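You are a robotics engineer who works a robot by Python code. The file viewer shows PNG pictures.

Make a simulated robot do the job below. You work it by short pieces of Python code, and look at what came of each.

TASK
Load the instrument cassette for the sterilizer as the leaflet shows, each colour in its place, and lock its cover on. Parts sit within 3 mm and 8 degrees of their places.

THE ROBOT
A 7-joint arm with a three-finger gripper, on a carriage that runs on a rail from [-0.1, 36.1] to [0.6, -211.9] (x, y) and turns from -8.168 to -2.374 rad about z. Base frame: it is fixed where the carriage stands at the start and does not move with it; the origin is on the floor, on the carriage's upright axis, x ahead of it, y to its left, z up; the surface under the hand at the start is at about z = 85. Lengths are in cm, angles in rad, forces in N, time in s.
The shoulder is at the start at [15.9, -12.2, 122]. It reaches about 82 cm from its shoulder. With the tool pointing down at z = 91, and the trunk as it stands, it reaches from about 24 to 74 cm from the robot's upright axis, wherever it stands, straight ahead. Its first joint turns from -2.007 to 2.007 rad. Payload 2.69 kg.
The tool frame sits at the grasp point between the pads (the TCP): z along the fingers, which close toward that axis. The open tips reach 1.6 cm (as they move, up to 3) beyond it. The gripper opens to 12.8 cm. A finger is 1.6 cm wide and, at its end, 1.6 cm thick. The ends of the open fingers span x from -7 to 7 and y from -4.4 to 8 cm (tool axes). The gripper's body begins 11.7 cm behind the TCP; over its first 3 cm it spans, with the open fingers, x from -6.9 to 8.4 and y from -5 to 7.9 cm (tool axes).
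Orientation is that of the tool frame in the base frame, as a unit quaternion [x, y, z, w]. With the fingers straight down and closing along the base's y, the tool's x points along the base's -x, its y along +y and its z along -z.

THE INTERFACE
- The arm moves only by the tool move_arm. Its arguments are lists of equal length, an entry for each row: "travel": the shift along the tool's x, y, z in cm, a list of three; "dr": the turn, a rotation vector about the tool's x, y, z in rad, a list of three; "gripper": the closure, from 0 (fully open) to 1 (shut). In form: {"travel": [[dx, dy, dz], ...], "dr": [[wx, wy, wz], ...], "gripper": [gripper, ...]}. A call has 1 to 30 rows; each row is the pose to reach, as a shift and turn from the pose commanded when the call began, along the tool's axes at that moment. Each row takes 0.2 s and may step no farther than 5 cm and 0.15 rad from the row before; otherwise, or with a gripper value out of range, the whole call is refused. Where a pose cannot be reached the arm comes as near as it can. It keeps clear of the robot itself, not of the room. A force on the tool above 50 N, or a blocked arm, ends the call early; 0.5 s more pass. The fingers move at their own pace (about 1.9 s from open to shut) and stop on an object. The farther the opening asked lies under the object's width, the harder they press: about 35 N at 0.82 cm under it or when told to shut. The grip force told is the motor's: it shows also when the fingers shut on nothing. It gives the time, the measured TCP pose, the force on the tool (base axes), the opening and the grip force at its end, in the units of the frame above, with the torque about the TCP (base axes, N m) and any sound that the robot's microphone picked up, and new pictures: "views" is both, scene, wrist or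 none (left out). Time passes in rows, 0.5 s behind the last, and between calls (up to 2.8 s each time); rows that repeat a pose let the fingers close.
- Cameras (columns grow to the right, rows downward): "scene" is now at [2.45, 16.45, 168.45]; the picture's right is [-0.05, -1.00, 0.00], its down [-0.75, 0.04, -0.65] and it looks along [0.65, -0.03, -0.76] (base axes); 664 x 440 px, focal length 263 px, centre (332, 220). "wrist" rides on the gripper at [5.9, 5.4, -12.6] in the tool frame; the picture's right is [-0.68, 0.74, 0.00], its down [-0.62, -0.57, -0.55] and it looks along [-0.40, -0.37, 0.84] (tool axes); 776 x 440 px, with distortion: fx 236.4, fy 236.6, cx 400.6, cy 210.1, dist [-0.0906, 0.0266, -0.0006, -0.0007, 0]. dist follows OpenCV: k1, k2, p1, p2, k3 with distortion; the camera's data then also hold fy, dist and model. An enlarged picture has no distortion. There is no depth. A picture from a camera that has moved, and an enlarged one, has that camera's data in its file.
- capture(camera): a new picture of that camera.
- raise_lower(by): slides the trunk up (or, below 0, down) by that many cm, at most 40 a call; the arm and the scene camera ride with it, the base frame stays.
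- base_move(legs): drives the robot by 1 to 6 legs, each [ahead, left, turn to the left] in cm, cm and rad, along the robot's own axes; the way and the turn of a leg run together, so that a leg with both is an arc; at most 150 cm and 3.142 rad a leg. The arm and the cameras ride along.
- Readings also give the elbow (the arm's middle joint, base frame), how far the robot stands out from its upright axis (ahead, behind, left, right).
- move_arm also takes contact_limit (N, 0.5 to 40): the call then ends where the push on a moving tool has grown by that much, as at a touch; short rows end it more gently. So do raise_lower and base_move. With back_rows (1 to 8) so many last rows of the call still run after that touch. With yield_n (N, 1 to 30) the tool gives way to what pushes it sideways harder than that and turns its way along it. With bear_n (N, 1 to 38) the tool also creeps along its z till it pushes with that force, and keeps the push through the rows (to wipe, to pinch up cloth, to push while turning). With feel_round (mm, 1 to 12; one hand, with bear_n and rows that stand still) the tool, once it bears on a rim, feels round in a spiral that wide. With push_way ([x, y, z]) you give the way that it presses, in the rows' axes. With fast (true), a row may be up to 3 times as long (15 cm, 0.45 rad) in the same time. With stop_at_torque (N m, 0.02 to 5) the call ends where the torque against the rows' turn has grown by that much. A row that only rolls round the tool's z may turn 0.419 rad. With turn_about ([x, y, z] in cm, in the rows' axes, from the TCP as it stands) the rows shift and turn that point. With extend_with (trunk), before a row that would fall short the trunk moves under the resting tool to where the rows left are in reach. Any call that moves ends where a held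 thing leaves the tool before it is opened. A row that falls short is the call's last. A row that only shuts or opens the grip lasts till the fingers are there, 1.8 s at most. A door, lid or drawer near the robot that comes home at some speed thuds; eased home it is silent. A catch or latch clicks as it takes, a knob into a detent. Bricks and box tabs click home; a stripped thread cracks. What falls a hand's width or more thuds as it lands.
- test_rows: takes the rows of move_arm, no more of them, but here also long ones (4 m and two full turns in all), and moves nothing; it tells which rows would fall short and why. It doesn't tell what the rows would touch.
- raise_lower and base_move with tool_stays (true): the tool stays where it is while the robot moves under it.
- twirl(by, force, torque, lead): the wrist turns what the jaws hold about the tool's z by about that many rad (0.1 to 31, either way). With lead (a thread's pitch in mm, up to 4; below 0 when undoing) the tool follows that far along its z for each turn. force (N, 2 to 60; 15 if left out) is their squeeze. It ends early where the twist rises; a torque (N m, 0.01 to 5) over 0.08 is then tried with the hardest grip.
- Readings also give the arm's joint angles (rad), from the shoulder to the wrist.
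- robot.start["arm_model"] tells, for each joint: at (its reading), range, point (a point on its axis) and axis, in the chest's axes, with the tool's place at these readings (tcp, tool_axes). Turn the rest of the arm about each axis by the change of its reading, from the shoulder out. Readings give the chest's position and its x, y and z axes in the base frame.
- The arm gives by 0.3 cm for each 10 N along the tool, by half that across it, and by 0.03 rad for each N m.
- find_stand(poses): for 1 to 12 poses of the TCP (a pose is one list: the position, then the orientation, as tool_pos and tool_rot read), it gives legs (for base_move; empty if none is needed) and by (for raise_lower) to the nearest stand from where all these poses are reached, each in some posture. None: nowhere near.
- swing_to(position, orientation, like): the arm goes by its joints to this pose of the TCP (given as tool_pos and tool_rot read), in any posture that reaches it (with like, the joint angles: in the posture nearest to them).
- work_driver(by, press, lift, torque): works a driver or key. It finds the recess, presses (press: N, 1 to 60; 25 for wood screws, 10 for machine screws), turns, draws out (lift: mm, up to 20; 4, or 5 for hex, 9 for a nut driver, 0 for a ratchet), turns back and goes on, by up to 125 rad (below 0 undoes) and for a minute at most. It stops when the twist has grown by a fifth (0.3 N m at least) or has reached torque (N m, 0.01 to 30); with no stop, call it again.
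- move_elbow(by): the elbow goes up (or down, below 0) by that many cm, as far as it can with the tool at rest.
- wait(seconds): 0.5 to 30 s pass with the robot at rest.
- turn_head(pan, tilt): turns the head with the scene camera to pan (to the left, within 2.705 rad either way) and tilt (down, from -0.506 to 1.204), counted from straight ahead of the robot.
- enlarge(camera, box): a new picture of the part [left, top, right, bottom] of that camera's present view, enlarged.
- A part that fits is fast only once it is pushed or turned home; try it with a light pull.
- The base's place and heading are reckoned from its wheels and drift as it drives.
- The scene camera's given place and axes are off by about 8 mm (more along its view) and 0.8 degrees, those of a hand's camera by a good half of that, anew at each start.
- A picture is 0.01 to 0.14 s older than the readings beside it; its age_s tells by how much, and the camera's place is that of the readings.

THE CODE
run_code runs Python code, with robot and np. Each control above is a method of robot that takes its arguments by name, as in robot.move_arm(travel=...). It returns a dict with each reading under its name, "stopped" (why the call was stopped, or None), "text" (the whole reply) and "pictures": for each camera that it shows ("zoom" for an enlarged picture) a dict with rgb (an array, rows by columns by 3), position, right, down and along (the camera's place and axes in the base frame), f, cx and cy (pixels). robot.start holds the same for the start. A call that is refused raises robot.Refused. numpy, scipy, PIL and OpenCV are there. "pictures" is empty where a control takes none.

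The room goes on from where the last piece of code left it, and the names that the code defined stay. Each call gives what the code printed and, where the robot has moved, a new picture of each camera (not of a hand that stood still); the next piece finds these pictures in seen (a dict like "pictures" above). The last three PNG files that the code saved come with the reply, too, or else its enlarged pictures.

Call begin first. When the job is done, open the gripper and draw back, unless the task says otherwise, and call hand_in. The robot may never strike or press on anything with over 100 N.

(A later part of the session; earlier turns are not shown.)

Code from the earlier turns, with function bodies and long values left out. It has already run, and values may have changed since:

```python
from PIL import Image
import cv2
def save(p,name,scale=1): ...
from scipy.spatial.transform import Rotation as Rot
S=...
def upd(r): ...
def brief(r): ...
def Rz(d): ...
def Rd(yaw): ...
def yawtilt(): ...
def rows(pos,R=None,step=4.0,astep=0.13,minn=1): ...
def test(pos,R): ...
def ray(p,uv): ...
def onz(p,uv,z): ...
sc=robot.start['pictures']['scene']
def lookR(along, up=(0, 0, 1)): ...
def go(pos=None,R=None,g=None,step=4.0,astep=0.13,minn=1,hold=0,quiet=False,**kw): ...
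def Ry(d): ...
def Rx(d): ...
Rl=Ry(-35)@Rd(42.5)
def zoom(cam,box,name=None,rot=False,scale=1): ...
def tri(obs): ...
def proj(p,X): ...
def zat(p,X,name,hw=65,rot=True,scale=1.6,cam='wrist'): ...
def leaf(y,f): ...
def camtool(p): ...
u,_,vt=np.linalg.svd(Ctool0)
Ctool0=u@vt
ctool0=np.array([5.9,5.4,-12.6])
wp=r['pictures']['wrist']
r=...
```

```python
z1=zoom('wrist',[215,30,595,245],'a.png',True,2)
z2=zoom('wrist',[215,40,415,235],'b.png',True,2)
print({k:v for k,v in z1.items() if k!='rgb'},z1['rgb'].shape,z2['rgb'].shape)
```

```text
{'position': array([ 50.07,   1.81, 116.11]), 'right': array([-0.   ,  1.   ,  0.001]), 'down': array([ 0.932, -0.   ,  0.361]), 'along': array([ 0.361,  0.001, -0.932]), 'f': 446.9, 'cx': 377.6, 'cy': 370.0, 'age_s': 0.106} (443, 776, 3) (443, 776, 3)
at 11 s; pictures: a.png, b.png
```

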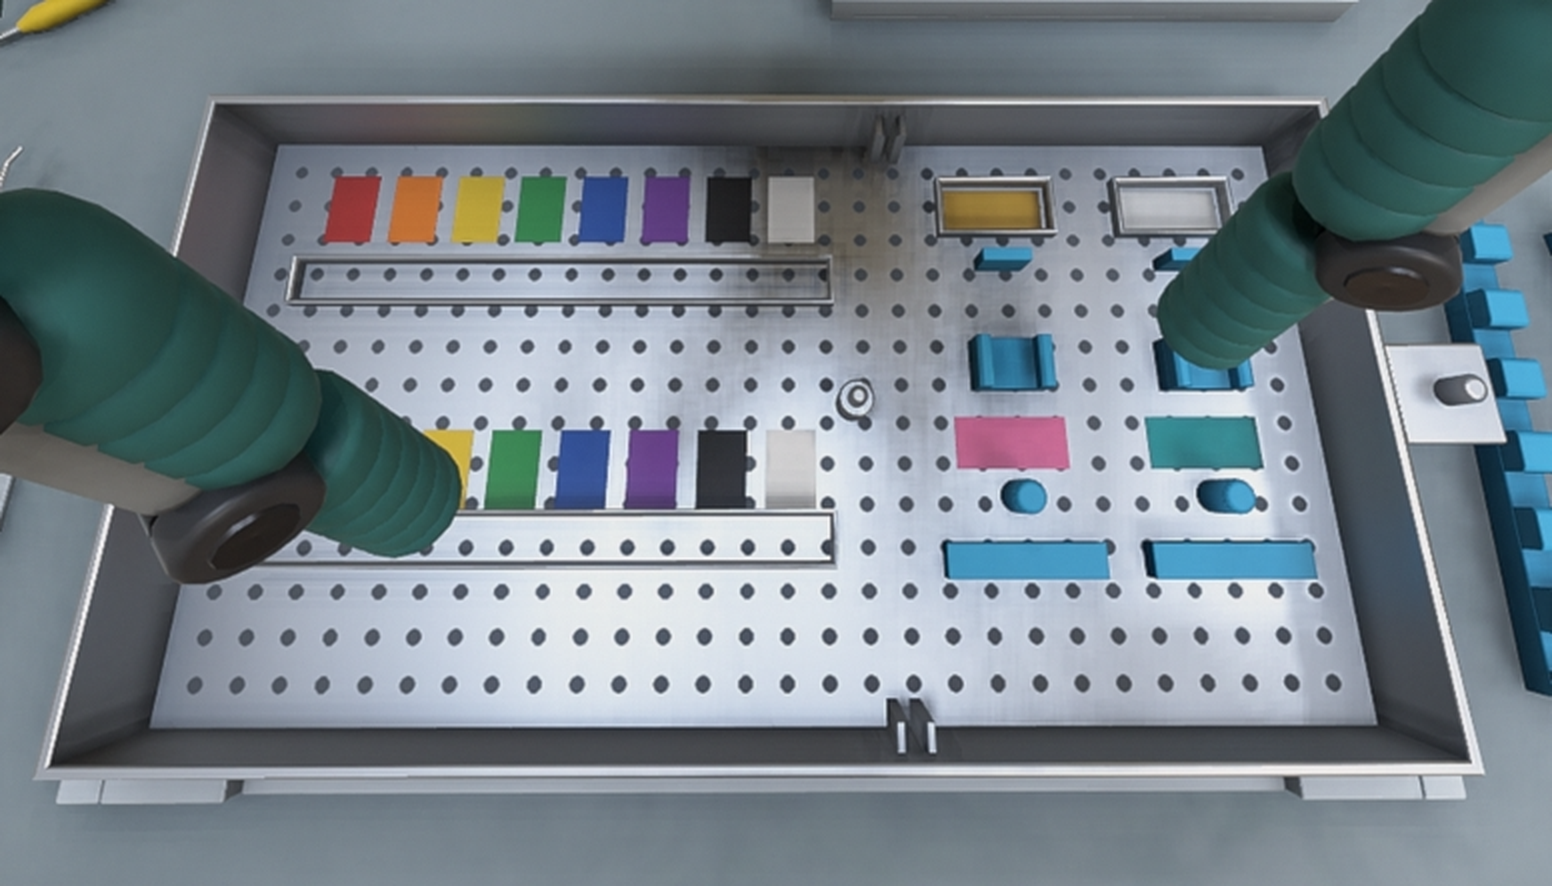

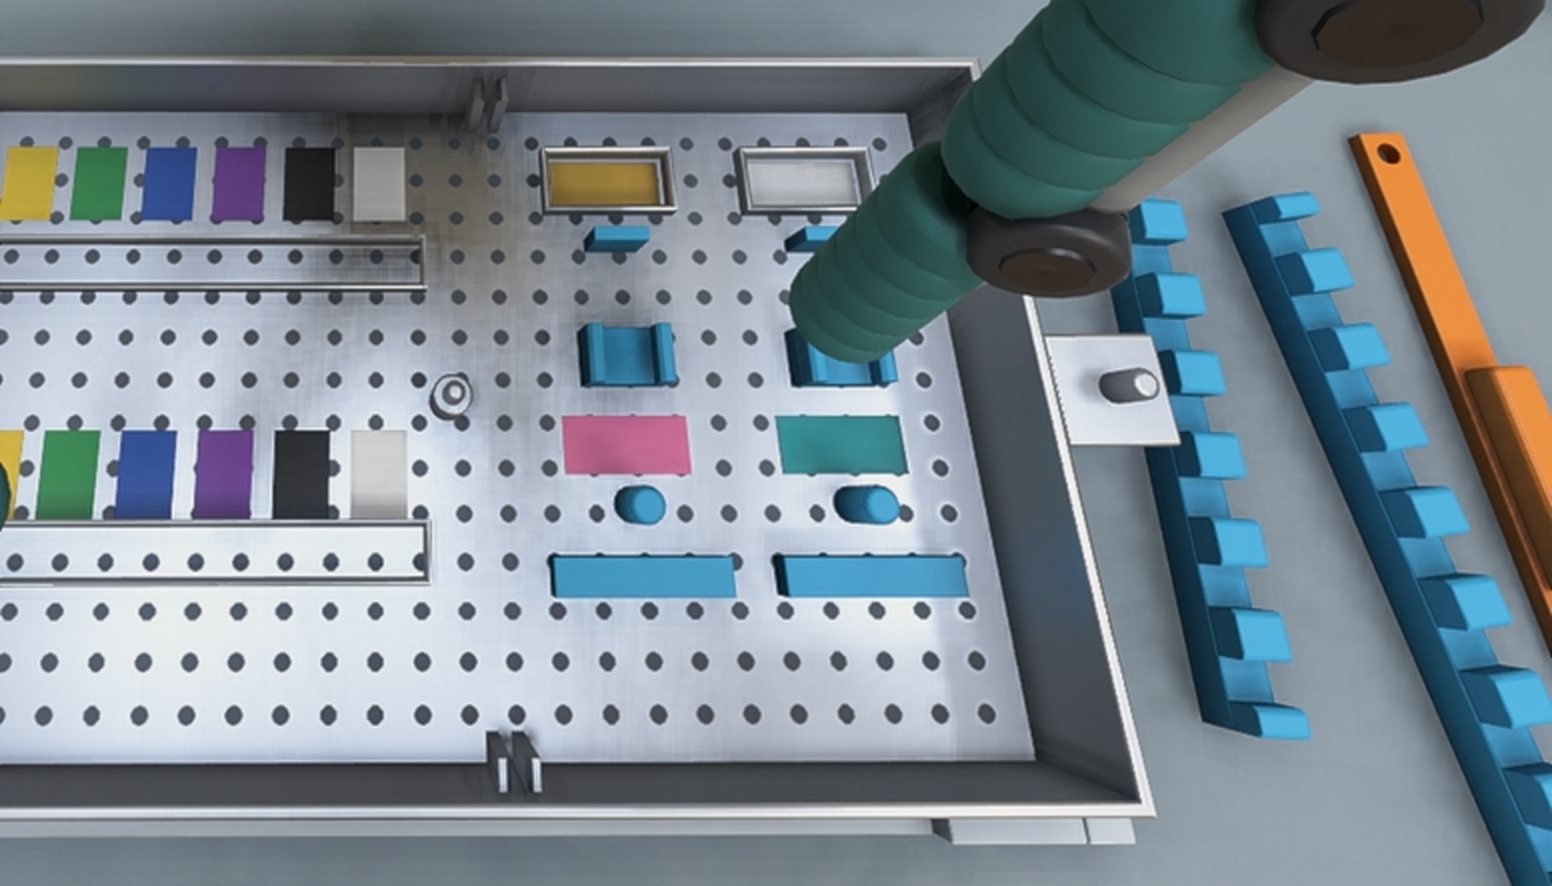

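```python
from scipy.optimize import least_squares
from scipy.spatial import cKDTree
from scipy import ndimage as ndi
def dots(p,rpx):
    im=np.asarray(p['rgb']).astype(np.float32); g=im.mean(2)
    k=int(rpx*2*1.8)|1
    bg=cv2.morphologyEx(cv2.GaussianBlur(g,(0,0),0.8),cv2.MORPH_CLOSE,cv2.getStructuringElement(cv2.MORPH_ELLIPSE,(k,k)))
    d=(bg-g)/np.maximum(bg,1)
    m=(d>0.25)&(bg>100)
    n,lab,st,cen=cv2.connectedComponentsWithStats(m.astype(np.uint8))
    out=[]
    for i in range(1,n):
        x,y,w,h,a=st[i]
        if a<0.25*np.pi*rpx**2 or a>2.6*np.pi*rpx**2 or a<0.55*w*h or max(w,h)>2.2*min(w,h) or x<3 or y<3 or x+w>g.shape[1]-3 or y+h>g.shape[0]-3: continue
        sl=(slice(y-2,y+h+2),slice(x-2,x+w+2)); mm=cv2.dilate((lab[sl]==i).astype(np.uint8),np.ones((3,3)))
        wt=np.clip(d[sl],0,0.45)*mm; yy,xx=np.mgrid[sl]
        out.append([(wt*xx).sum()/wt.sum(),(wt*yy).sum()/wt.sum()])
    return np.array(out)
D=dots(z1,3.5);print(len(D))
def unr(uv,p,s): 
    H,W=p['rgb'].shape[:2]; uv=np.array(uv,float).reshape(-1,2); return np.array([W-1,H-1])-((uv+0.5)/s-0.5)
c=unr([(195,685),(1333,683),(302,173),(1240,174)],z1,2)
X=onz(z1,c,85.6);print(X,(X[0]-X[1])/27,(X[2]-X[0])/13)
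def Rc(p): return np.c_[p['right'],p['down'],p['along']]
GI=np.array([(i,j) for i in range(14) for j in range(28)],float) # i along +x, j along +y
def grid(gp): 
    x,y,z,a,px,py=gp[:6]; P=np.c_[(GI[:,0]-6.5)*px,(GI[:,1]-13.5)*py,0*GI[:,0]]
    return P@Rz(a).T+[x,y,z]
Hm=cv2.getPerspectiveTransform(np.float32([(0,27),(0,0),(13,27),(13,0)]),np.float32(c))
pr=cv2.perspectiveTransform(GI[None],Hm)[0]
dd,ii=cKDTree(pr).query(D); ok=dd<3
Hm,inl=cv2.findHomography(GI[ii[ok]],D[ok],cv2.RANSAC,0.8);pr=cv2.perspectiveTransform(GI[None],Hm)[0]
dd,ii=cKDTree(pr).query(D); print(ok.sum(),(dd<0.6).sum(),np.median(dd))
```

```text
245
[[ 44.701  19.655  85.6  ]
 [ 44.765 -14.111  85.6  ]
 [ 60.798  19.694  85.6  ]
 [ 60.754 -14.225  85.6  ]] [-0.002  1.251  0.   ] [1.238 0.003 0.   ]
235 214 0.17494698013280874
at 11 s; pictures: none, as the robot has not moved
```

```python
S['cp']=S['pos'].copy();S['cR']=Ry(12)@Rd(42.5)
S['cR']=S['R'].copy()
def rows(pos,R=None,step=4.0,astep=0.13,minn=1):
    p0,Ra=S['cp'],S['cR']
    if R is None:R=Ra
    d=Ra.T@(np.array(pos,float)-p0); w=Rot.from_matrix(Ra.T@R).as_rotvec()
    n=int(max(minn,np.ceil(np.linalg.norm(d)/step),np.ceil(np.linalg.norm(w)/astep)))
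    return [[float(x) for x in d*(i+1)/n] for i in range(n)],[[float(x) for x in w*(i+1)/n] for i in range(n)]
def sync(): S['cp']=S['pos'].copy();S['cR']=S['R'].copy()
def brief(r):
    print('t',r['time_s'],'pos',r['tool_pos'],'cmd',np.round(S['cp'],2),'yaw/tilt',np.round(yawtilt(),1),'F',r['force'],'T',r['ft_torque'],'w',r['gripper_width'],'ff',r['finger_force'],'stop',r['stopped'])
    for l in r['text'].split('\n'):
        k=l.split(':')[0]
        if k not in ('time_s','tool_pos','tool_rot','force','ft_torque','gripper_width','finger_force','joint angles','elbow','trunk travel left (down, up)','robot x, y, heading','stands out','chest position','chest axes','head pan, tilt',"joints allow a turn about the tool's z of"): print('   >',l)
def go(pos=None,R=None,g=None,step=4.0,astep=0.13,minn=1,hold=0,quiet=False,**kw):
    if pos is None: pos=S['cp']
    if R is None: R=S['cR']
    pos=np.array(pos,float)
    if g is not None: S['g']=g
    t,w=rows(pos,R,step,astep,minn)
    t=t+[t[-1]]*hold; w=w+[w[-1]]*hold
    more=len(t)>30
    if more: t=t[:24];w=w[:24]
    r=upd(robot.move_arm(travel=t,dr=w,gripper=[float(S['g'])]*len(t),**kw))
    S['cp']=S['cp']+S['cR']@np.array(t[-1]); S['cR']=S['cR']@Rot.from_rotvec(w[-1]).as_matrix()
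    bad=np.linalg.norm(S['cp']-S['pos'])>1.2 or Rot.from_matrix(S['cR'].T@S['R']).magnitude()>0.06
    if r['stopped'] or bad:
        brief(r); 
        if bad and not r['stopped']: print('!!! off the aim')
        else: sync()
        r['bad']=True
        return r
    if more: return go(pos,R,None,step,astep,1,hold,quiet,**kw)
    if not quiet: brief(r)
    return r
CAL=[]
def calview():
    wp=robot.capture(camera='wrist')['pictures']['wrist']
    z=zoom('wrist',[235,10,565,200])
    CAL.append(dict(z=z,wp=wp,cp=S['cp'].copy(),cR=S['cR'].copy(),pos=S['pos'].copy(),R=S['R'].copy(),r={k:v for k,v in S['last'].items() if k!='pictures'}))
poses=[([53,2,99],0,0,42),([50,12,97],0,0,20),([52,-6,97],0,0,0),([53,0,102],0,0,-30),([54,6,97],0,0,-60),([53,10,100],0,0,-10),
([54,4,99],15,0,40),([52,4,100],0,18,60),([52,0,98],0,0,90),([53,8,97],0,0,120),([53,-4,100],0,-15,100),([54,2,101],-15,0,70)]
for p,a,b,y in poses:
    r=go(p,Ry(a)@Rx(b)@Rd(y),hold=2)
    if r.get('bad'): break
    calview(); print('   cam',camtool(CAL[-1]['wp'])[0],r["joints allow a turn about the tool's z of"],r['joint angles'])
```

```text
t 12.2 pos [53.1, 2.2, 98.93] cmd [53.  2. 99.] yaw/tilt [42.1  0.4] F [-0.6, 0.4, -0.8] T [-0.01, 0.03, 0.0] w 12.78 ff 0.0 stop None
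   > mean force: [-0.24, -0.01, -0.69]
   cam [53.082  2.308 98.976] [3.665, -2.443] [0.532, -0.831, 0.634, 1.957, -0.175, 0.641, -0.592]
t 13.3 pos [50.06, 11.88, 96.98] cmd [50. 12. 97.] yaw/tilt [19.8  0.4] F [0.2, 0.2, 0.3] T [0.01, -0.03, -0.04] w 12.78 ff 0.1 stop None
   > mean force: [-0.13, 0.57, 0.52]
   cam [50.041 11.952 97.044] [2.967, -2.967] [0.36, -0.902, 0.668, 2.004, -0.152, 0.546, 0.068]
t 14.9 pos [52.02, -5.81, 96.84] cmd [52. -6. 97.] yaw/tilt [0.1 0.5] F [-0.4, 0.0, -0.6] T [-0.03, 0.03, 0.01] w 12.78 ff 0.0 stop None
   > mean force: [0.06, -0.74, 0.26]
   cam [51.995 -5.761 96.923] [3.142, -2.967] [0.614, -0.717, 0.658, 2.042, -0.148, 0.517, -0.016]
t 16.5 pos [53.09, 0.05, 102.12] cmd [ 53.  -0. 102.] yaw/tilt [-29.9   0.6] F [0.5, 0.0, -0.3] T [0.01, 0.01, -0.02] w 12.78 ff 0.1 stop None
   > mean force: [0.15, 0.26, 0.27]
   cam [ 53.137   0.228 102.128] [2.618, -3.491] [0.45, -0.665, 0.524, 2.002, -0.202, 0.717, 0.562]
t 18.1 pos [53.99, 5.98, 96.95] cmd [54.  6. 97.] yaw/tilt [-60.3   0.4] F [0.3, 0.2, 0.2] T [0.04, -0.02, 0.02] w 12.78 ff 0.1 stop None
   > mean force: [0.2, 0.22, -0.09]
   cam [54.06   6.143 96.957] [1.745, -4.189] [0.354, -0.693, 0.695, 1.95, -0.162, 0.579, 1.255]
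t 20.0 pos [53.08, 10.2, 99.81] cmd [ 53.  10. 100.] yaw/tilt [-9.8  0.6] F [-0.9, 0.3, 0.6] T [-0.01, 0.0, -0.01] w 12.78 ff 0.1 stop None
   > mean force: [-0.55, -0.03, 0.37]
   cam [53.106 10.233 99.925] [2.618, -3.491] [0.33, -0.78, 0.627, 1.92, -0.195, 0.693, 0.454]
t 22.0 pos [54.09, 4.17, 99.07] cmd [54.  4. 99.] yaw/tilt [39.3 14.8] F [0.1, 0.1, 0.5] T [0.0, -0.03, -0.02] w 12.78 ff 0.2 stop None
   > mean force: [0.07, -0.17, 0.28]
   cam [54.206  4.161 99.101] [3.84, -2.094] [0.365, -0.6, 0.824, 1.574, -0.253, 1.169, -0.829]
t 23.5 pos [52.14, 4.17, 99.96] cmd [ 52.   4. 100.] yaw/tilt [61.1 17.4] F [-0.1, 0.4, 0.1] T [-0.01, 0.05, -0.03] w 12.78 ff 0.0 stop None
   > mean force: [-0.46, 0.42, -0.28]
   cam [ 52.2     4.22  100.078] [4.887, -1.571] [0.733, -0.911, 0.641, 1.962, 0.421, 0.651, -1.543]
t 25.1 pos [52.27, 0.09, 98.18] cmd [52. -0. 98.] yaw/tilt [90.   0.3] F [-0.4, -0.7, 0.1] T [-0.04, 0.0, 0.01] w 12.78 ff 0.0 stop None
   > mean force: [0.23, -0.74, 0.02]
   cam [52.185  0.125 98.119] [4.538, -1.571] [0.613, -0.883, 0.648, 1.986, -0.159, 0.586, -1.445]
t 26.7 pos [53.05, 7.91, 96.89] cmd [53.  8. 97.] yaw/tilt [120.    0.4] F [0.1, -1.2, 0.6] T [0.01, -0.02, 0.01] w 12.78 ff 0.1 stop None
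   > mean force: [0.13, 0.06, 0.12]
   cam [53.021  8.119 96.915] [4.887, -1.222] [0.485, -0.923, 0.726, 1.88, -0.173, 0.627, -1.805]
t 28.1 pos [53.1, -4.05, 100.12] cmd [ 53.  -4. 100.] yaw/tilt [99.6 15.5] F [0.6, 0.2, 0.3] T [-0.02, -0.03, 0.0] w 12.78 ff 0.1 stop None
   > mean force: [0.09, -0.71, 0.57]
   cam [ 53.069  -3.994 100.166] [4.363, -1.571] [0.579, -0.92, 0.661, 1.902, -0.611, 0.826, -1.302]
t 30.0 pos [54.04, 2.07, 101.02] cmd [ 54.   2. 101.] yaw/tilt [69.4 15.2] F [-0.1, 0.4, 1.0] T [-0.02, -0.02, 0.02] w 12.78 ff 0.1 stop None
   > mean force: [0.02, -0.08, 0.07]
   cam [ 54.082   2.124 101.021] [4.014, -2.618] [0.761, -1.182, 0.548, 2.096, -0.508, 0.326, -0.487]
at 30 s; pictures: scene, wrist, 067_zoom.png, 070_zoom.png, 073_zoom.png
```

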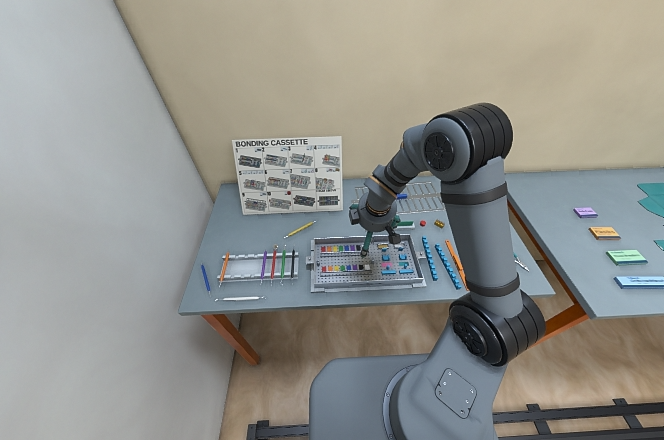

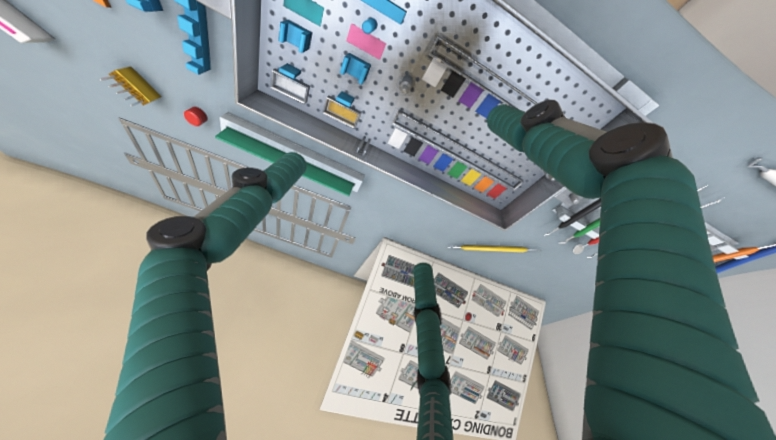

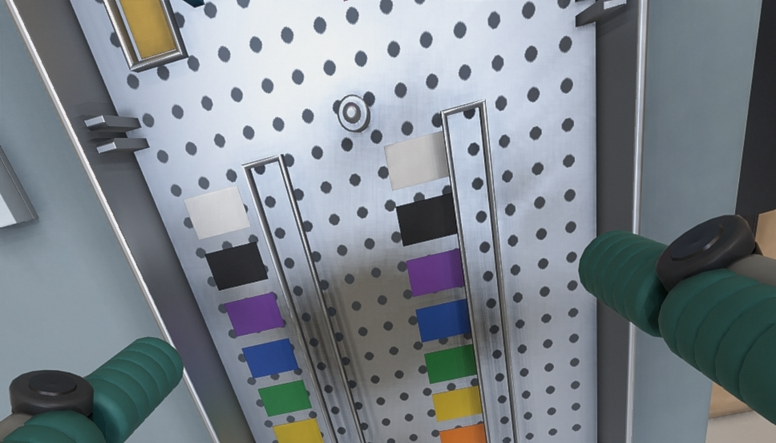

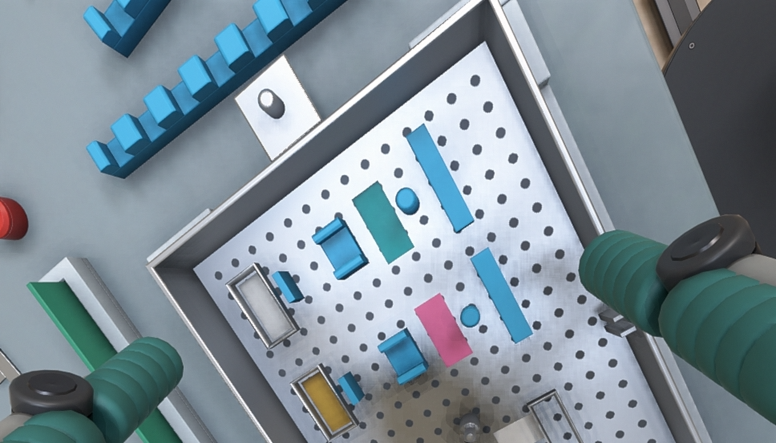

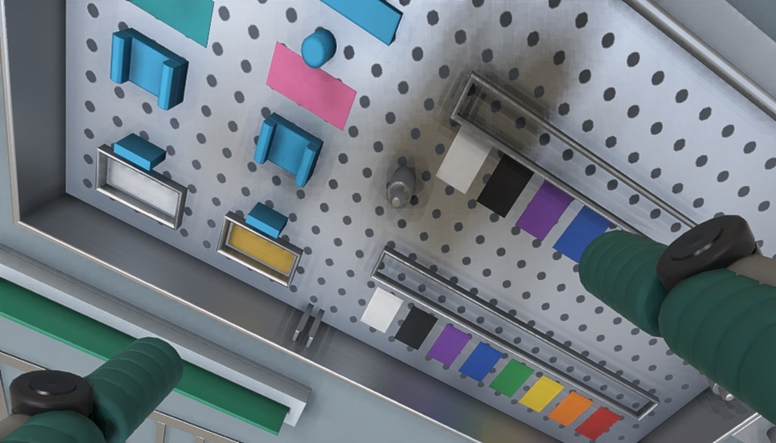

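```python
def rectify(p,xr,yr,z,s=20):
    # output: rows = -x (far at top), cols = -y (left is +y)
    xs=xr[1]-np.arange(int((xr[1]-xr[0])*s))/s; ys=yr[1]-np.arange(int((yr[1]-yr[0])*s))/s
    XX,YY=np.meshgrid(xs,ys,indexing='ij'); X=np.c_[XX.ravel(),YY.ravel(),np.full(XX.size,z)]
    c=(X-p['position'])@Rc(p); n=c[:,:2]/np.maximum(c[:,2:],1e-3)
    if p.get('dist') is not None:
        k1,k2,p1,p2,k3=p['dist'];x,y=n[:,0],n[:,1];r2=x*x+y*y;f=1+k1*r2+k2*r2*r2
        n=np.c_[x*f+2*p1*x*y+p2*(r2+2*x*x),y*f+p1*(r2+2*y*y)+2*p2*x*y]
    uv=n*[p['f'],p.get('fy',p['f']) if p.get('dist') is not None else p['f']]+[p['cx'],p['cy']]
    return cv2.remap(np.asarray(p['rgb']).astype(np.uint8),uv[:,0].reshape(XX.shape).astype(np.float32),uv[:,1].reshape(XX.shape).astype(np.float32),cv2.INTER_CUBIC)
def rdots(p,z=85.6):
    s=20;im=rectify(p,(41,65),(-18,24),z,s)
    D=dots({'rgb':im},0.22*s)
    if len(D)==0: return None,im
    X=np.c_[65-D[:,1]/s,24-D[:,0]/s,np.full(len(D),z)]
    return X,im
gp0=np.array([52.75,2.75,85.6,0,1.25,1.25])
def pnp(p,gp,verbose=False,maxshift=0.6):
    X,im=rdots(p,gp[2]); G=grid(gp); T=cKDTree(G[:,:2])
    uv=proj(p,X)
    best=max(((np.exp(-(T.query(X[:,:2]+[a,b])[0]/0.2)**2).sum(),a,b) for a in np.arange(-maxshift,maxshift+.01,0.1) for b in np.arange(-maxshift,maxshift+.01,0.1)))
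    dd,ii=T.query(X[:,:2]+best[1:]); ok=dd<0.35
    def mk(v):
        q=dict(p); R=Rot.from_rotvec(v[3:]).as_matrix()@Rc(p); q['position']=p['position']+v[:3]; q['right'],q['down'],q['along']=R.T; return q
    v=np.zeros(6)
    for it,th in enumerate([0.15,0.06,0.04]):
        o=least_squares(lambda v:(proj(mk(v),G[ii[ok]])-uv[ok]).ravel(),v,loss='soft_l1',f_scale=0.3); v=o.x
        dd,ii=T.query(onz(mk(v),uv,gp[2])[:,:2]); ok=dd<th
    q=mk(v); e=proj(q,G[ii[ok]])-uv[ok]
    if verbose: print('n',len(X),ok.sum(),'shift',np.round(best[1:],2),'rms',np.round(np.sqrt((e**2).mean()),3),'dpos',v[:3],'drot',np.degrees(v[3:]))
    return q,ii[ok],uv[ok]
ims=[]
for c in CAL:
    c['q'],c['ii'],c['uv']=pnp(c['z'],gp0,True)
    ims.append(cv2.resize(rectify(c['q'],(41,65),(-18,24),85.6,12),None,fx=1,fy=1))
Image.fromarray(np.vstack([np.hstack(ims[i:i+3]) for i in range(0,12,3)])).save('a.png')
```

```text
n 210 110 shift [ 0.2 -0. ] rms 0.395 dpos [-0.658  0.258 -0.044] drot [-0.566 -1.67  -0.131]
n 111 72 shift [-0.   0.1] rms 0.299 dpos [-0.646  0.397 -0.088] drot [-0.611 -1.364 -0.248]
n 126 63 shift [-0.1 -0.1] rms 0.445 dpos [-0.64   0.127 -0.036] drot [-0.482 -1.111 -0.32 ]
n 167 72 shift [-0.4 -0. ] rms 0.345 dpos [ 0.074 -0.509  0.249] drot [ 0.965  0.841 -0.405]
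n 129 48 shift [-0.5  0.2] rms 0.452 dpos [ 0.006 -0.163  0.186] drot [ 0.95   1.074 -0.117]
n 157 71 shift [-0.3  0.1] rms 0.402 dpos [-0.648 -0.116  0.127] drot [ 0.398 -0.663 -0.036]
n 198 102 shift [-0.   0.1] rms 0.324 dpos [ 0.256  0.229 -0.116] drot [-0.289  0.618  0.032]
n 205 102 shift [0.2 0.2] rms 0.363 dpos [-0.503  0.632  0.004] drot [-0.86  -1.444 -0.197]
n 172 75 shift [0.3 0.3] rms 0.373 dpos [-0.413  0.46   0.001] drot [-0.381 -1.588  0.01 ]
n 138 71 shift [0.3 0.5] rms 0.443 dpos [0.15  1.164 0.3  ] drot [-1.457 -0.415  0.213]
n 115 55 shift [0.4 0.3] rms 0.371 dpos [-0.711  0.466  0.008] drot [-0.305 -2.122  0.128]
n 176 79 shift [0.5 0.2] rms 0.385 dpos [-0.263  0.141  0.033] drot [ 0.253 -1.381 -0.021]
at 30 s; pictures: a.png
```

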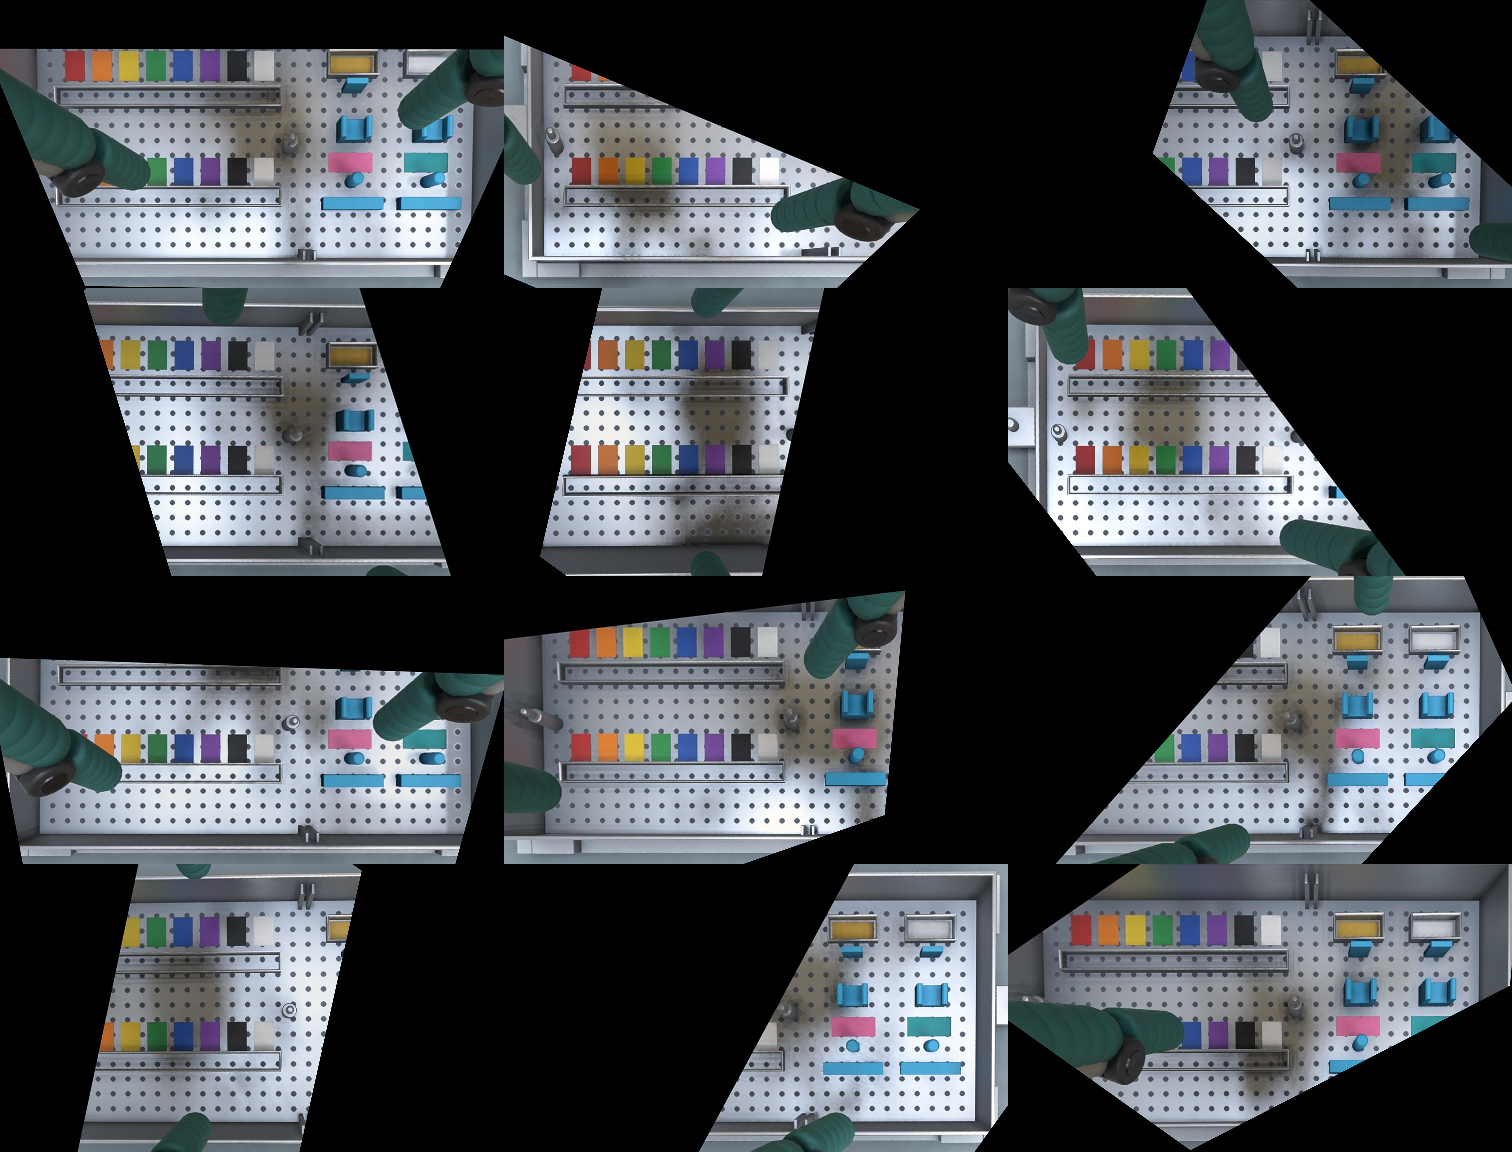

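```python
def withpose(p,pos,R):
    q=dict(p);q['position']=np.array(pos);q['right'],q['down'],q['along']=R.T;return q
def orth(R):
    u,_,vt=np.linalg.svd(R);return u@vt
def rv(v): return Rot.from_rotvec(v).as_matrix()
for c in CAL:
    X,_=rdots(c['q']);c['alluv']=proj(c['q'],X)
    dd,ii=cKDTree(grid(gp0)[:,:2]).query(X[:,:2]);ok=dd<0.13
    c['ii'],c['uv']=ii[ok],c['alluv'][ok]
def src(c,mode):
    if mode=='cam': p,R=camtool(c['z']); return p,orth(R)
    if mode=='read': return c['pos'],c['R']
    if mode=='cmd': return c['cp'],c['cR']
def bundle(mode,CAL):
    n=len(CAL)
    def cams(v):
        out=[]
        for k,c in enumerate(CAL):
            p,R=src(c,mode); e=v[12+6*k:18+6*k]; p=p+e[:3];R=rv(e[3:])@R
            out.append(withpose(c['z'],p+R@(ctool0+v[6:9]),R@rv(v[9:12])@Ctool0))
        return out
    def f(v):
        G=grid(v[:6]);res=[]
        for c,q in zip(CAL,cams(v)):
            e=(proj(q,G[c['ii']])-c['uv']).ravel()/0.4; res.append(np.sign(e)*np.sqrt(2*(np.sqrt(1+e*e)-1)))
        E=v[12:].reshape(-1,6)
        res+=[(E[:,:3]/0.06).ravel(),(E[:,3:]/0.002).ravel()]
        return np.concatenate(res)
    v=np.r_[gp0,np.zeros(6+6*n)]
    o=least_squares(f,v,x_scale='jac');v=o.x;E=v[12:].reshape(-1,6)
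    cov=np.sqrt(np.diag(np.linalg.inv(o.jac.T@o.jac)))
    G=grid(v[:6]);e=np.vstack([proj(q,G[c['ii']])-c['uv'] for c,q in zip(CAL,cams(v))])
    print(mode,'grid',np.round(v[:6],4),'dc',v[6:9],'dR',np.degrees(v[9:12]),'px med',np.median(abs(e)),'\n  pos err rms',E[:,:3].std(0),'rot',np.degrees(E[:,3:].std(0)),'sd',cov[:9])
    return v,cams(v)
B={m:bundle(m,CAL) for m in ('cam','read','cmd')}
print(B['cam'][0][12:].reshape(-1,6))
```

```text
cam grid [52.833  2.352 85.403  0.018  1.219  1.238] dc [-0.188 -0.37   0.459] dR [0.259 0.389 0.109] px med 0.12216335998313355 
  pos err rms [0.026 0.04  0.039] rot [0.096 0.069 0.059] sd [0.023 0.023 0.133 0.148 0.004 0.004 0.036 0.036 0.115]
read grid [52.817  2.269 85.502  0.218  1.215  1.234] dc [-0.189 -0.4    0.403] dR [ 0.276  0.413 -0.068] px med 0.12333279688465382 
  pos err rms [0.043 0.036 0.056] rot [0.083 0.066 0.059] sd [0.023 0.023 0.133 0.148 0.004 0.004 0.036 0.036 0.115]
cmd grid [52.719  2.22  85.21   0.249  1.221  1.24 ] dc [-0.184 -0.289  0.591] dR [ 0.555  0.577 -0.125] px med 0.12449655800611481 
  pos err rms [0.071 0.07  0.076] rot [0.146 0.115 0.164] sd [0.023 0.023 0.133 0.148 0.004 0.004 0.036 0.036 0.116]
[[-0.019 -0.027  0.017 -0.001 -0.002  0.   ]
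 [ 0.011  0.071  0.063 -0.002 -0.    -0.001]
 [ 0.    -0.004  0.022  0.003 -0.002  0.001]
 [ 0.023 -0.072 -0.045  0.002 -0.001 -0.001]
 [-0.017 -0.012  0.029 -0.     0.001 -0.001]
 [-0.025  0.015 -0.06   0.001  0.001  0.002]
 [-0.039  0.045 -0.024  0.001 -0.001  0.001]
 [-0.03  -0.013 -0.022 -0.    -0.001  0.   ]
 [-0.003 -0.02   0.016 -0.002 -0.001 -0.001]
 [ 0.051 -0.053  0.034 -0.003  0.001  0.001]
 [ 0.032  0.029 -0.062  0.001 -0.001  0.   ]
 [ 0.017  0.041  0.033  0.001  0.001 -0.002]]
at 30 s; pictures: none, as the robot has not moved
```

```python
vcal=B['cam'][0].copy(); GP=vcal[:6].copy()
ctool=ctool0+vcal[6:9]; Ctool=rv(vcal[9:12])@Ctool0
def fix(p):
    pos,R=camtool(p);R=orth(R); q=withpose(p,pos+R@ctool,R@Ctool); q['tp']=pos;q['tR']=R; return q
r=go([50,5,118],Rd(20))
Rs=Rx(75)@Rd(0)
print(Rs)
test([42,28,128],Rs)
r=go([42,28,128],Rs,hold=2,views='both')
```

```text
t 31.9 pos [50.01, 5.2, 117.91] cmd [ 50.   5. 118.] yaw/tilt [20.   0.3] F [-0.6, -0.7, 0.8] T [0.04, -0.01, 0.04] w 12.78 ff 0.0 stop None
[[-1.     0.     0.   ]
 [ 0.     0.259  0.966]
 [ 0.     0.966 -0.259]]
every row is in reach
t 34.7 pos [42.32, 28.28, 127.99] cmd [ 42.  28. 128.] yaw/tilt [ 0.3 74.7] F [0.9, 0.5, -0.1] T [0.01, 0.0, 0.01] w 12.78 ff 0.1 stop None
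   > mean force: [0.19, 0.28, 0.66]
at 35 s; pictures: scene, wrist
```

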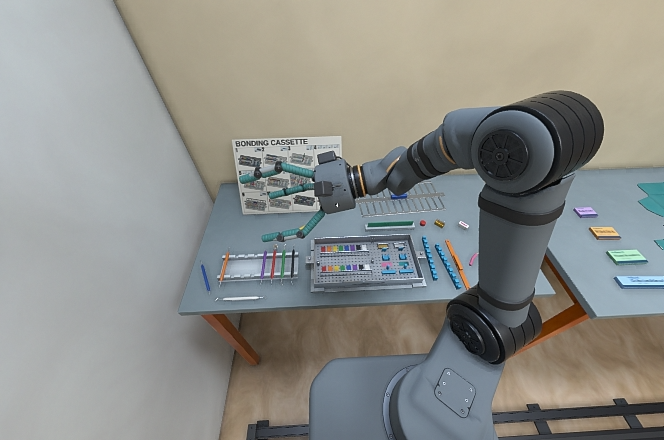

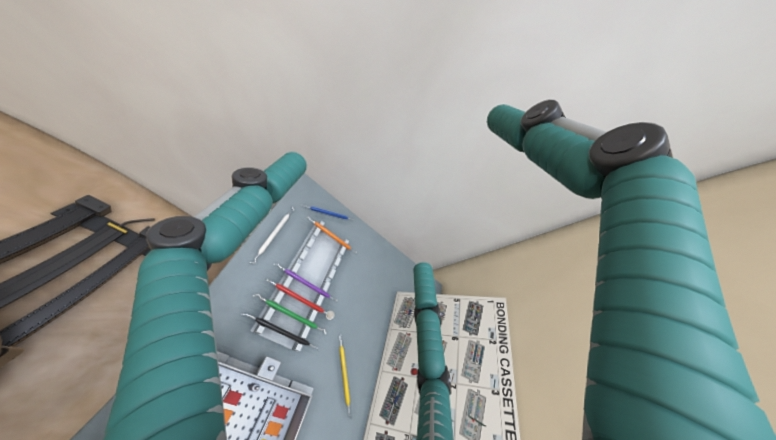

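```python
P=np.array([40,26,143.]);vd=P-sc['position'];vd/=np.linalg.norm(vd)
z=np.array([0,1,0.])-vd*vd[1];z/=np.linalg.norm(z);x=-vd;Rs=np.c_[x,np.cross(z,x),z];print(Rs)
test(P,Rs)
r=go(P,Rs,hold=2,views='both')
FG=[]
def grip(g,n=1,**kw):
    S['g']=g
    r=upd(robot.move_arm(travel=[[0,0,0]]*n,dr=[[0,0,0]]*n,gripper=[float(g)]*n,**kw))
    if r['stopped']: sync()
    return r
ims=[];ims2=[]
for g in [0,0.5,0.7,0.8,0.9,1.0]:
    r=grip(g,2,views='both'); s=r['pictures']['scene']
    zs=zat(s,P-z*3,None,62,cam='scene'); zw=zoom('wrist',[320,20,480,180])
    FG.append((g,r['gripper_width'],zs,zw,r['pictures']['wrist']));print(g,r['gripper_width'],r['finger_force'],r['time_s'])
    ims.append(zs['rgb']);ims2.append(zw['rgb'])
Image.fromarray(np.vstack([np.hstack(ims[i:i+2]) for i in range(0,6,2)])).save('a.png')
Image.fromarray(np.vstack([np.hstack(ims2[i:i+2]) for i in range(0,6,2)])).save('b.png')
```

```text
[[-0.81   0.561 -0.171]
 [-0.206  0.     0.979]
 [ 0.549  0.828  0.116]]
every row is in reach
t 36.5 pos [40.06, 26.27, 142.93] cmd [ 40.  26. 143.] yaw/tilt [-89.4  96.2] F [0.5, -0.6, -0.3] T [0.02, -0.02, -0.01] w 12.78 ff 0.0 stop None
   > mean force: [-0.18, -0.37, 0.36]
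0 12.78 0.0 37.0
0.5 6.41 0.1 38.4
0.7 3.79 0.1 39.4
0.8 2.62 0.0 40.4
0.9 1.29 0.1 41.2
1.0 0.22 30.4 42.0
at 42 s; pictures: scene, wrist, a.png, b.png
```

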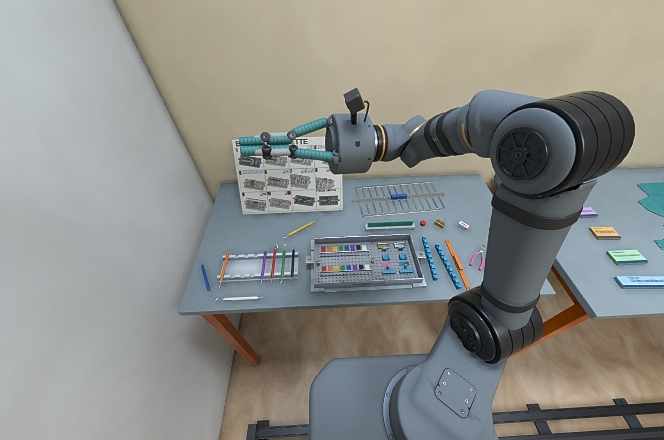

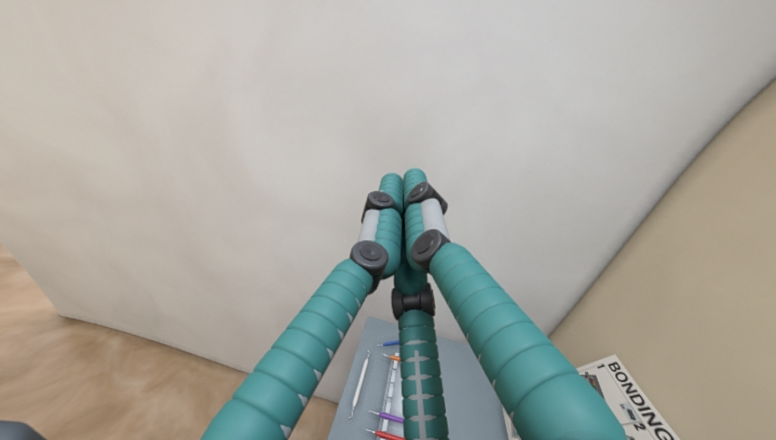

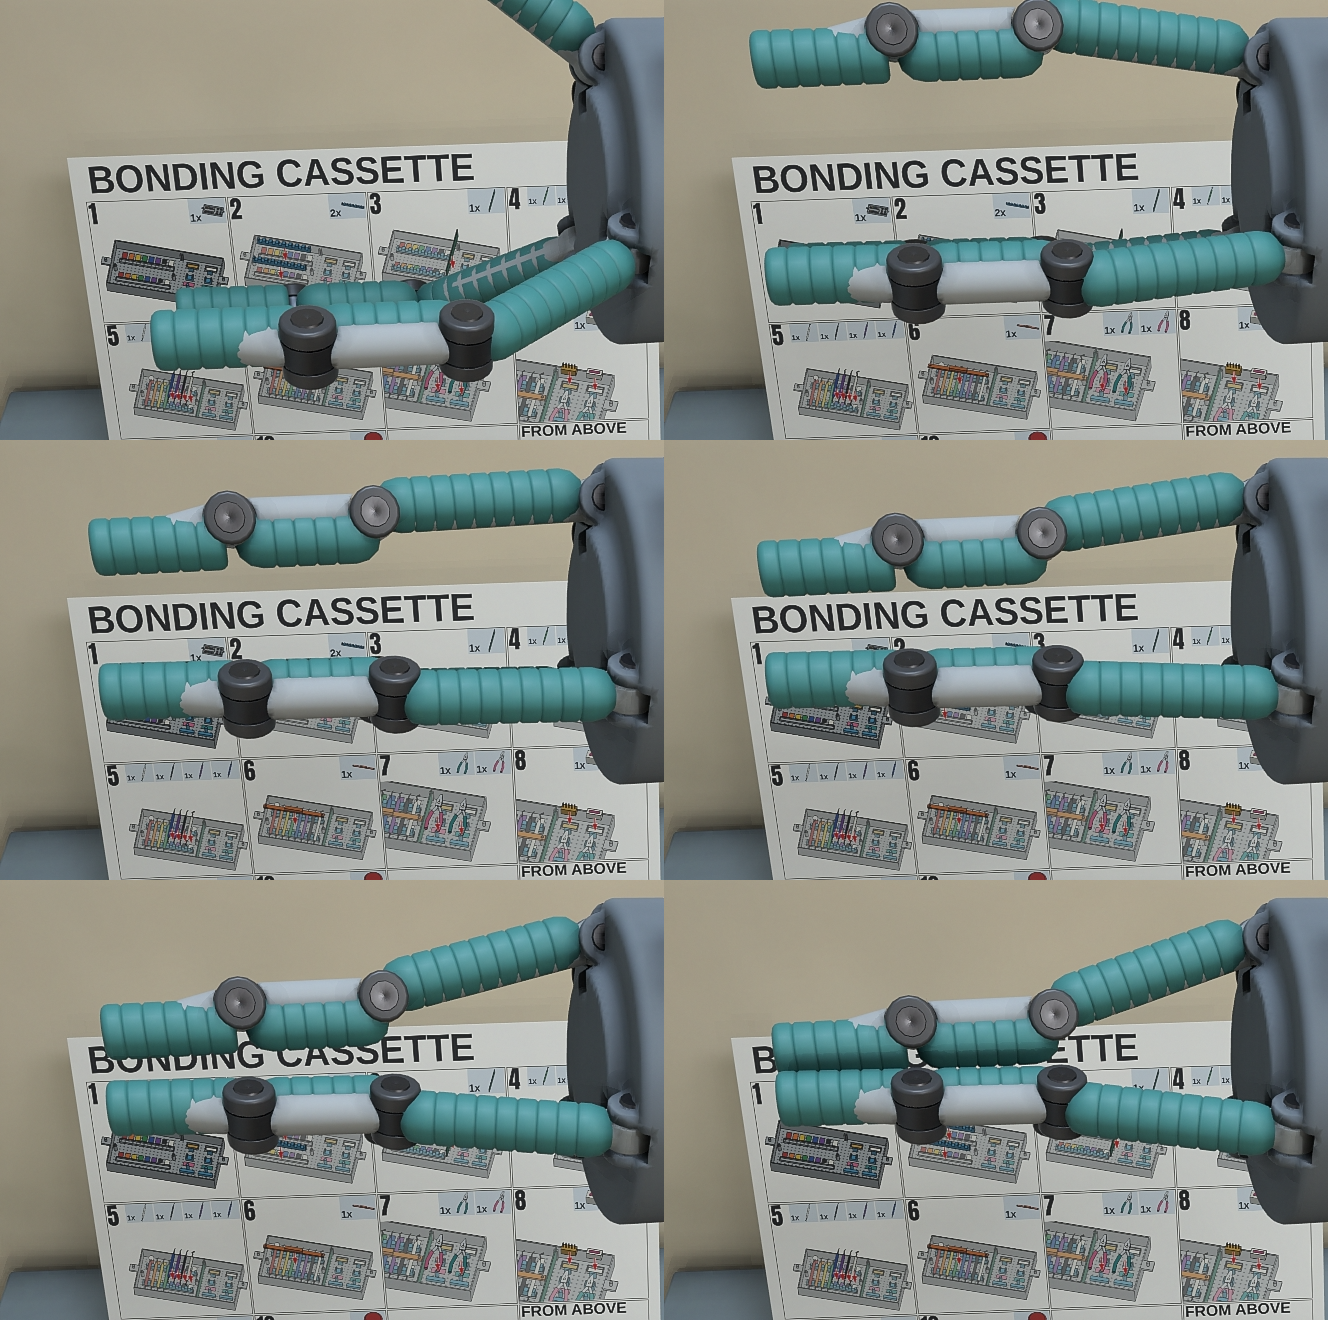

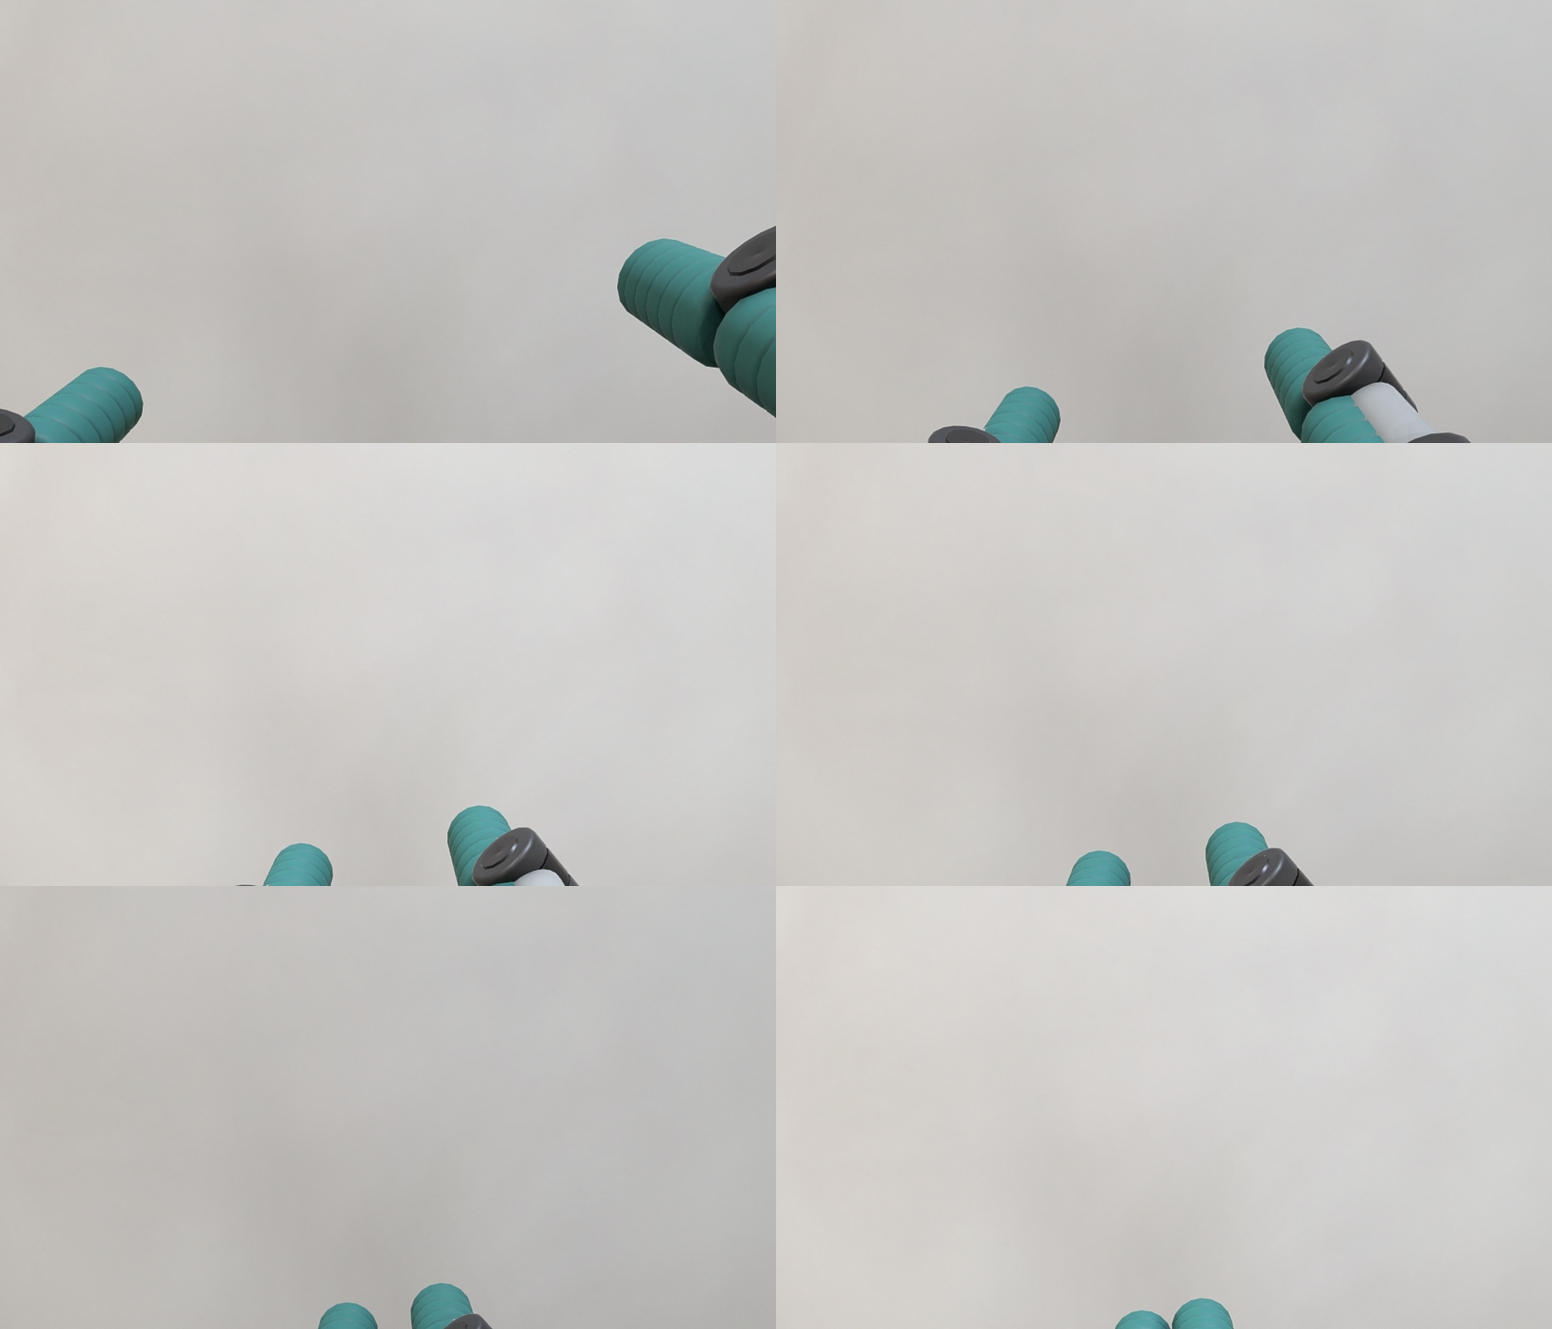

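```python
from PIL import ImageDraw, ImageFont
try: FONT=ImageFont.truetype('DejaVuSans.ttf',13)
except: FONT=ImageFont.load_default()
IM={}
def ortho(p,xr,yr,z,s,name=None,key=None,marks=(),lines=(),gain=1.0):
    a=rectify(p,xr,yr,z,s)
    if gain!=1: a=np.clip(a*gain,0,255).astype(np.uint8)
    im=Image.fromarray(a);d=ImageDraw.Draw(im)
    st=1 if s>=30 else 2
    for x in np.arange(np.ceil(xr[0]/st)*st,xr[1],st):
        v=(xr[1]-x)*s;d.line([(0,v),(8,v)],fill=(255,0,0));d.text((10,v-7),'%d'%x,fill=(255,0,0),font=FONT)
    for y in np.arange(np.ceil(yr[0]/st)*st,yr[1],st):
        u=(yr[1]-y)*s;d.line([(u,0),(u,8)],fill=(255,0,0));d.text((u-7,10),'%d'%y,fill=(255,0,0),font=FONT)
    def px(X):
        X=np.array(X,float);c=p['position'];Y=c+(X-c)*(z-c[2])/(X[2]-c[2]);return ((yr[1]-Y[1])*s,(xr[1]-Y[0])*s)
    for X in marks:
        u,v=px(X);d.line([(u-5,v),(u+5,v)],fill=(255,0,255));d.line([(u,v-5),(u,v+5)],fill=(255,0,255))
    for L in lines: d.line([px(X) for X in L],fill=(255,0,255))
    if name: im.save(name)
    if key: IM[key]=(p,xr,yr,z,s)
    return im
def oray(key,uv):
    p,xr,yr,z,s=IM[key];X=np.array([xr[1]-uv[1]/s,yr[1]-uv[0]/s,z]);return p['position'],X-p['position']
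def opt(key,uv,z):
    c,d=oray(key,uv);return c+d*(z-c[2])/d[2]
def otri(*obs):
    A=np.zeros((3,3));b=np.zeros(3);L=[]
    for k,uv in obs:
        c,d=oray(k,uv);d=d/np.linalg.norm(d);M=np.eye(3)-np.outer(d,d);A+=M;b+=M@c;L.append((M,c))
    x=np.linalg.solve(A,b);return np.round(x,2),np.round([np.linalg.norm(M@(x-c)) for M,c in L],2)
def zbox(xr,yr,z=85.5,wp=None):
    if wp is None: wp=robot.capture(camera='wrist')['pictures']['wrist']
    q=fix(wp);X=[(x,y,z) for x in np.linspace(*xr,3) for y in np.linspace(*yr,3)];uv=proj(q,X)
    lo=np.clip(uv.min(0),0,[775,439]);hi=np.clip(uv.max(0),0,[775,439])
    return fix(zoom('wrist',[*lo,*hi]))
def lookat(x,y,h,yaw=42.5,tilt=12,**kw):
    R=Rz(yaw-42.5)@Ry(tilt)@Rd(42.5)
    return go(np.array([x,y,h])-R@ctool,R,hold=2,views='wrist',**kw)
r=go([48,10,122],Rd(30),g=0.9)
r=lookat(55,-30,120); print(r['text'])
A1=zbox((42,70),(-48,-14));ortho(A1,(42,70),(-54,-14),85,36,'a.png','A1')
```

```text
t 45.5 pos [48.03, 10.3, 121.87] cmd [ 48.  10. 122.] yaw/tilt [29.9  0.6] F [0.2, 0.9, -0.6] T [0.01, 0.02, -0.01] w 1.33 ff 0.2 stop None
t 48.9 pos [60.07, -29.67, 106.42] cmd [ 59.92 -29.85 106.54] yaw/tilt [41.9 12. ] F [0.1, 1.0, 0.3] T [0.01, 0.02, 0.0] w 1.33 ff 0.1 stop None
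   > mean force: [0.06, -0.49, 0.21]
time_s: 48.9
tool_pos: [60.07, -29.67, 106.42]
tool_rot: [-0.361, 0.927, 0.036, -0.098]
force: [0.1, 1.0, 0.3]
mean force: [0.06, -0.49, 0.21]
ft_torque: [0.01, 0.02, 0.0]
gripper_width: 1.33
finger_force: 0.1
joint angles: [0.541, -0.11, 1.152, 0.511, -0.782, 2.051, -1.864]
elbow: [44.61, -19.56, 132.46]
joints allow a turn about the tool's z of: [5.236, -1.047]
trunk travel left (down, up): [-85.7, 13.3]
robot x, y, heading: [-0.32, 0.45, 0.002]
stands out: [72.0, 21.8, 57.2, 232.9]
chest position: [0.07, -0.04, 124.01]
chest axes: [[1.0, 0.0, 0.0001], [0.0, 1.0, 0.0], [-0.0001, 0.0, 1.0]]
head pan, tilt: [-0.051, 0.857]
at 49 s; pictures: scene, wrist, a.png
```

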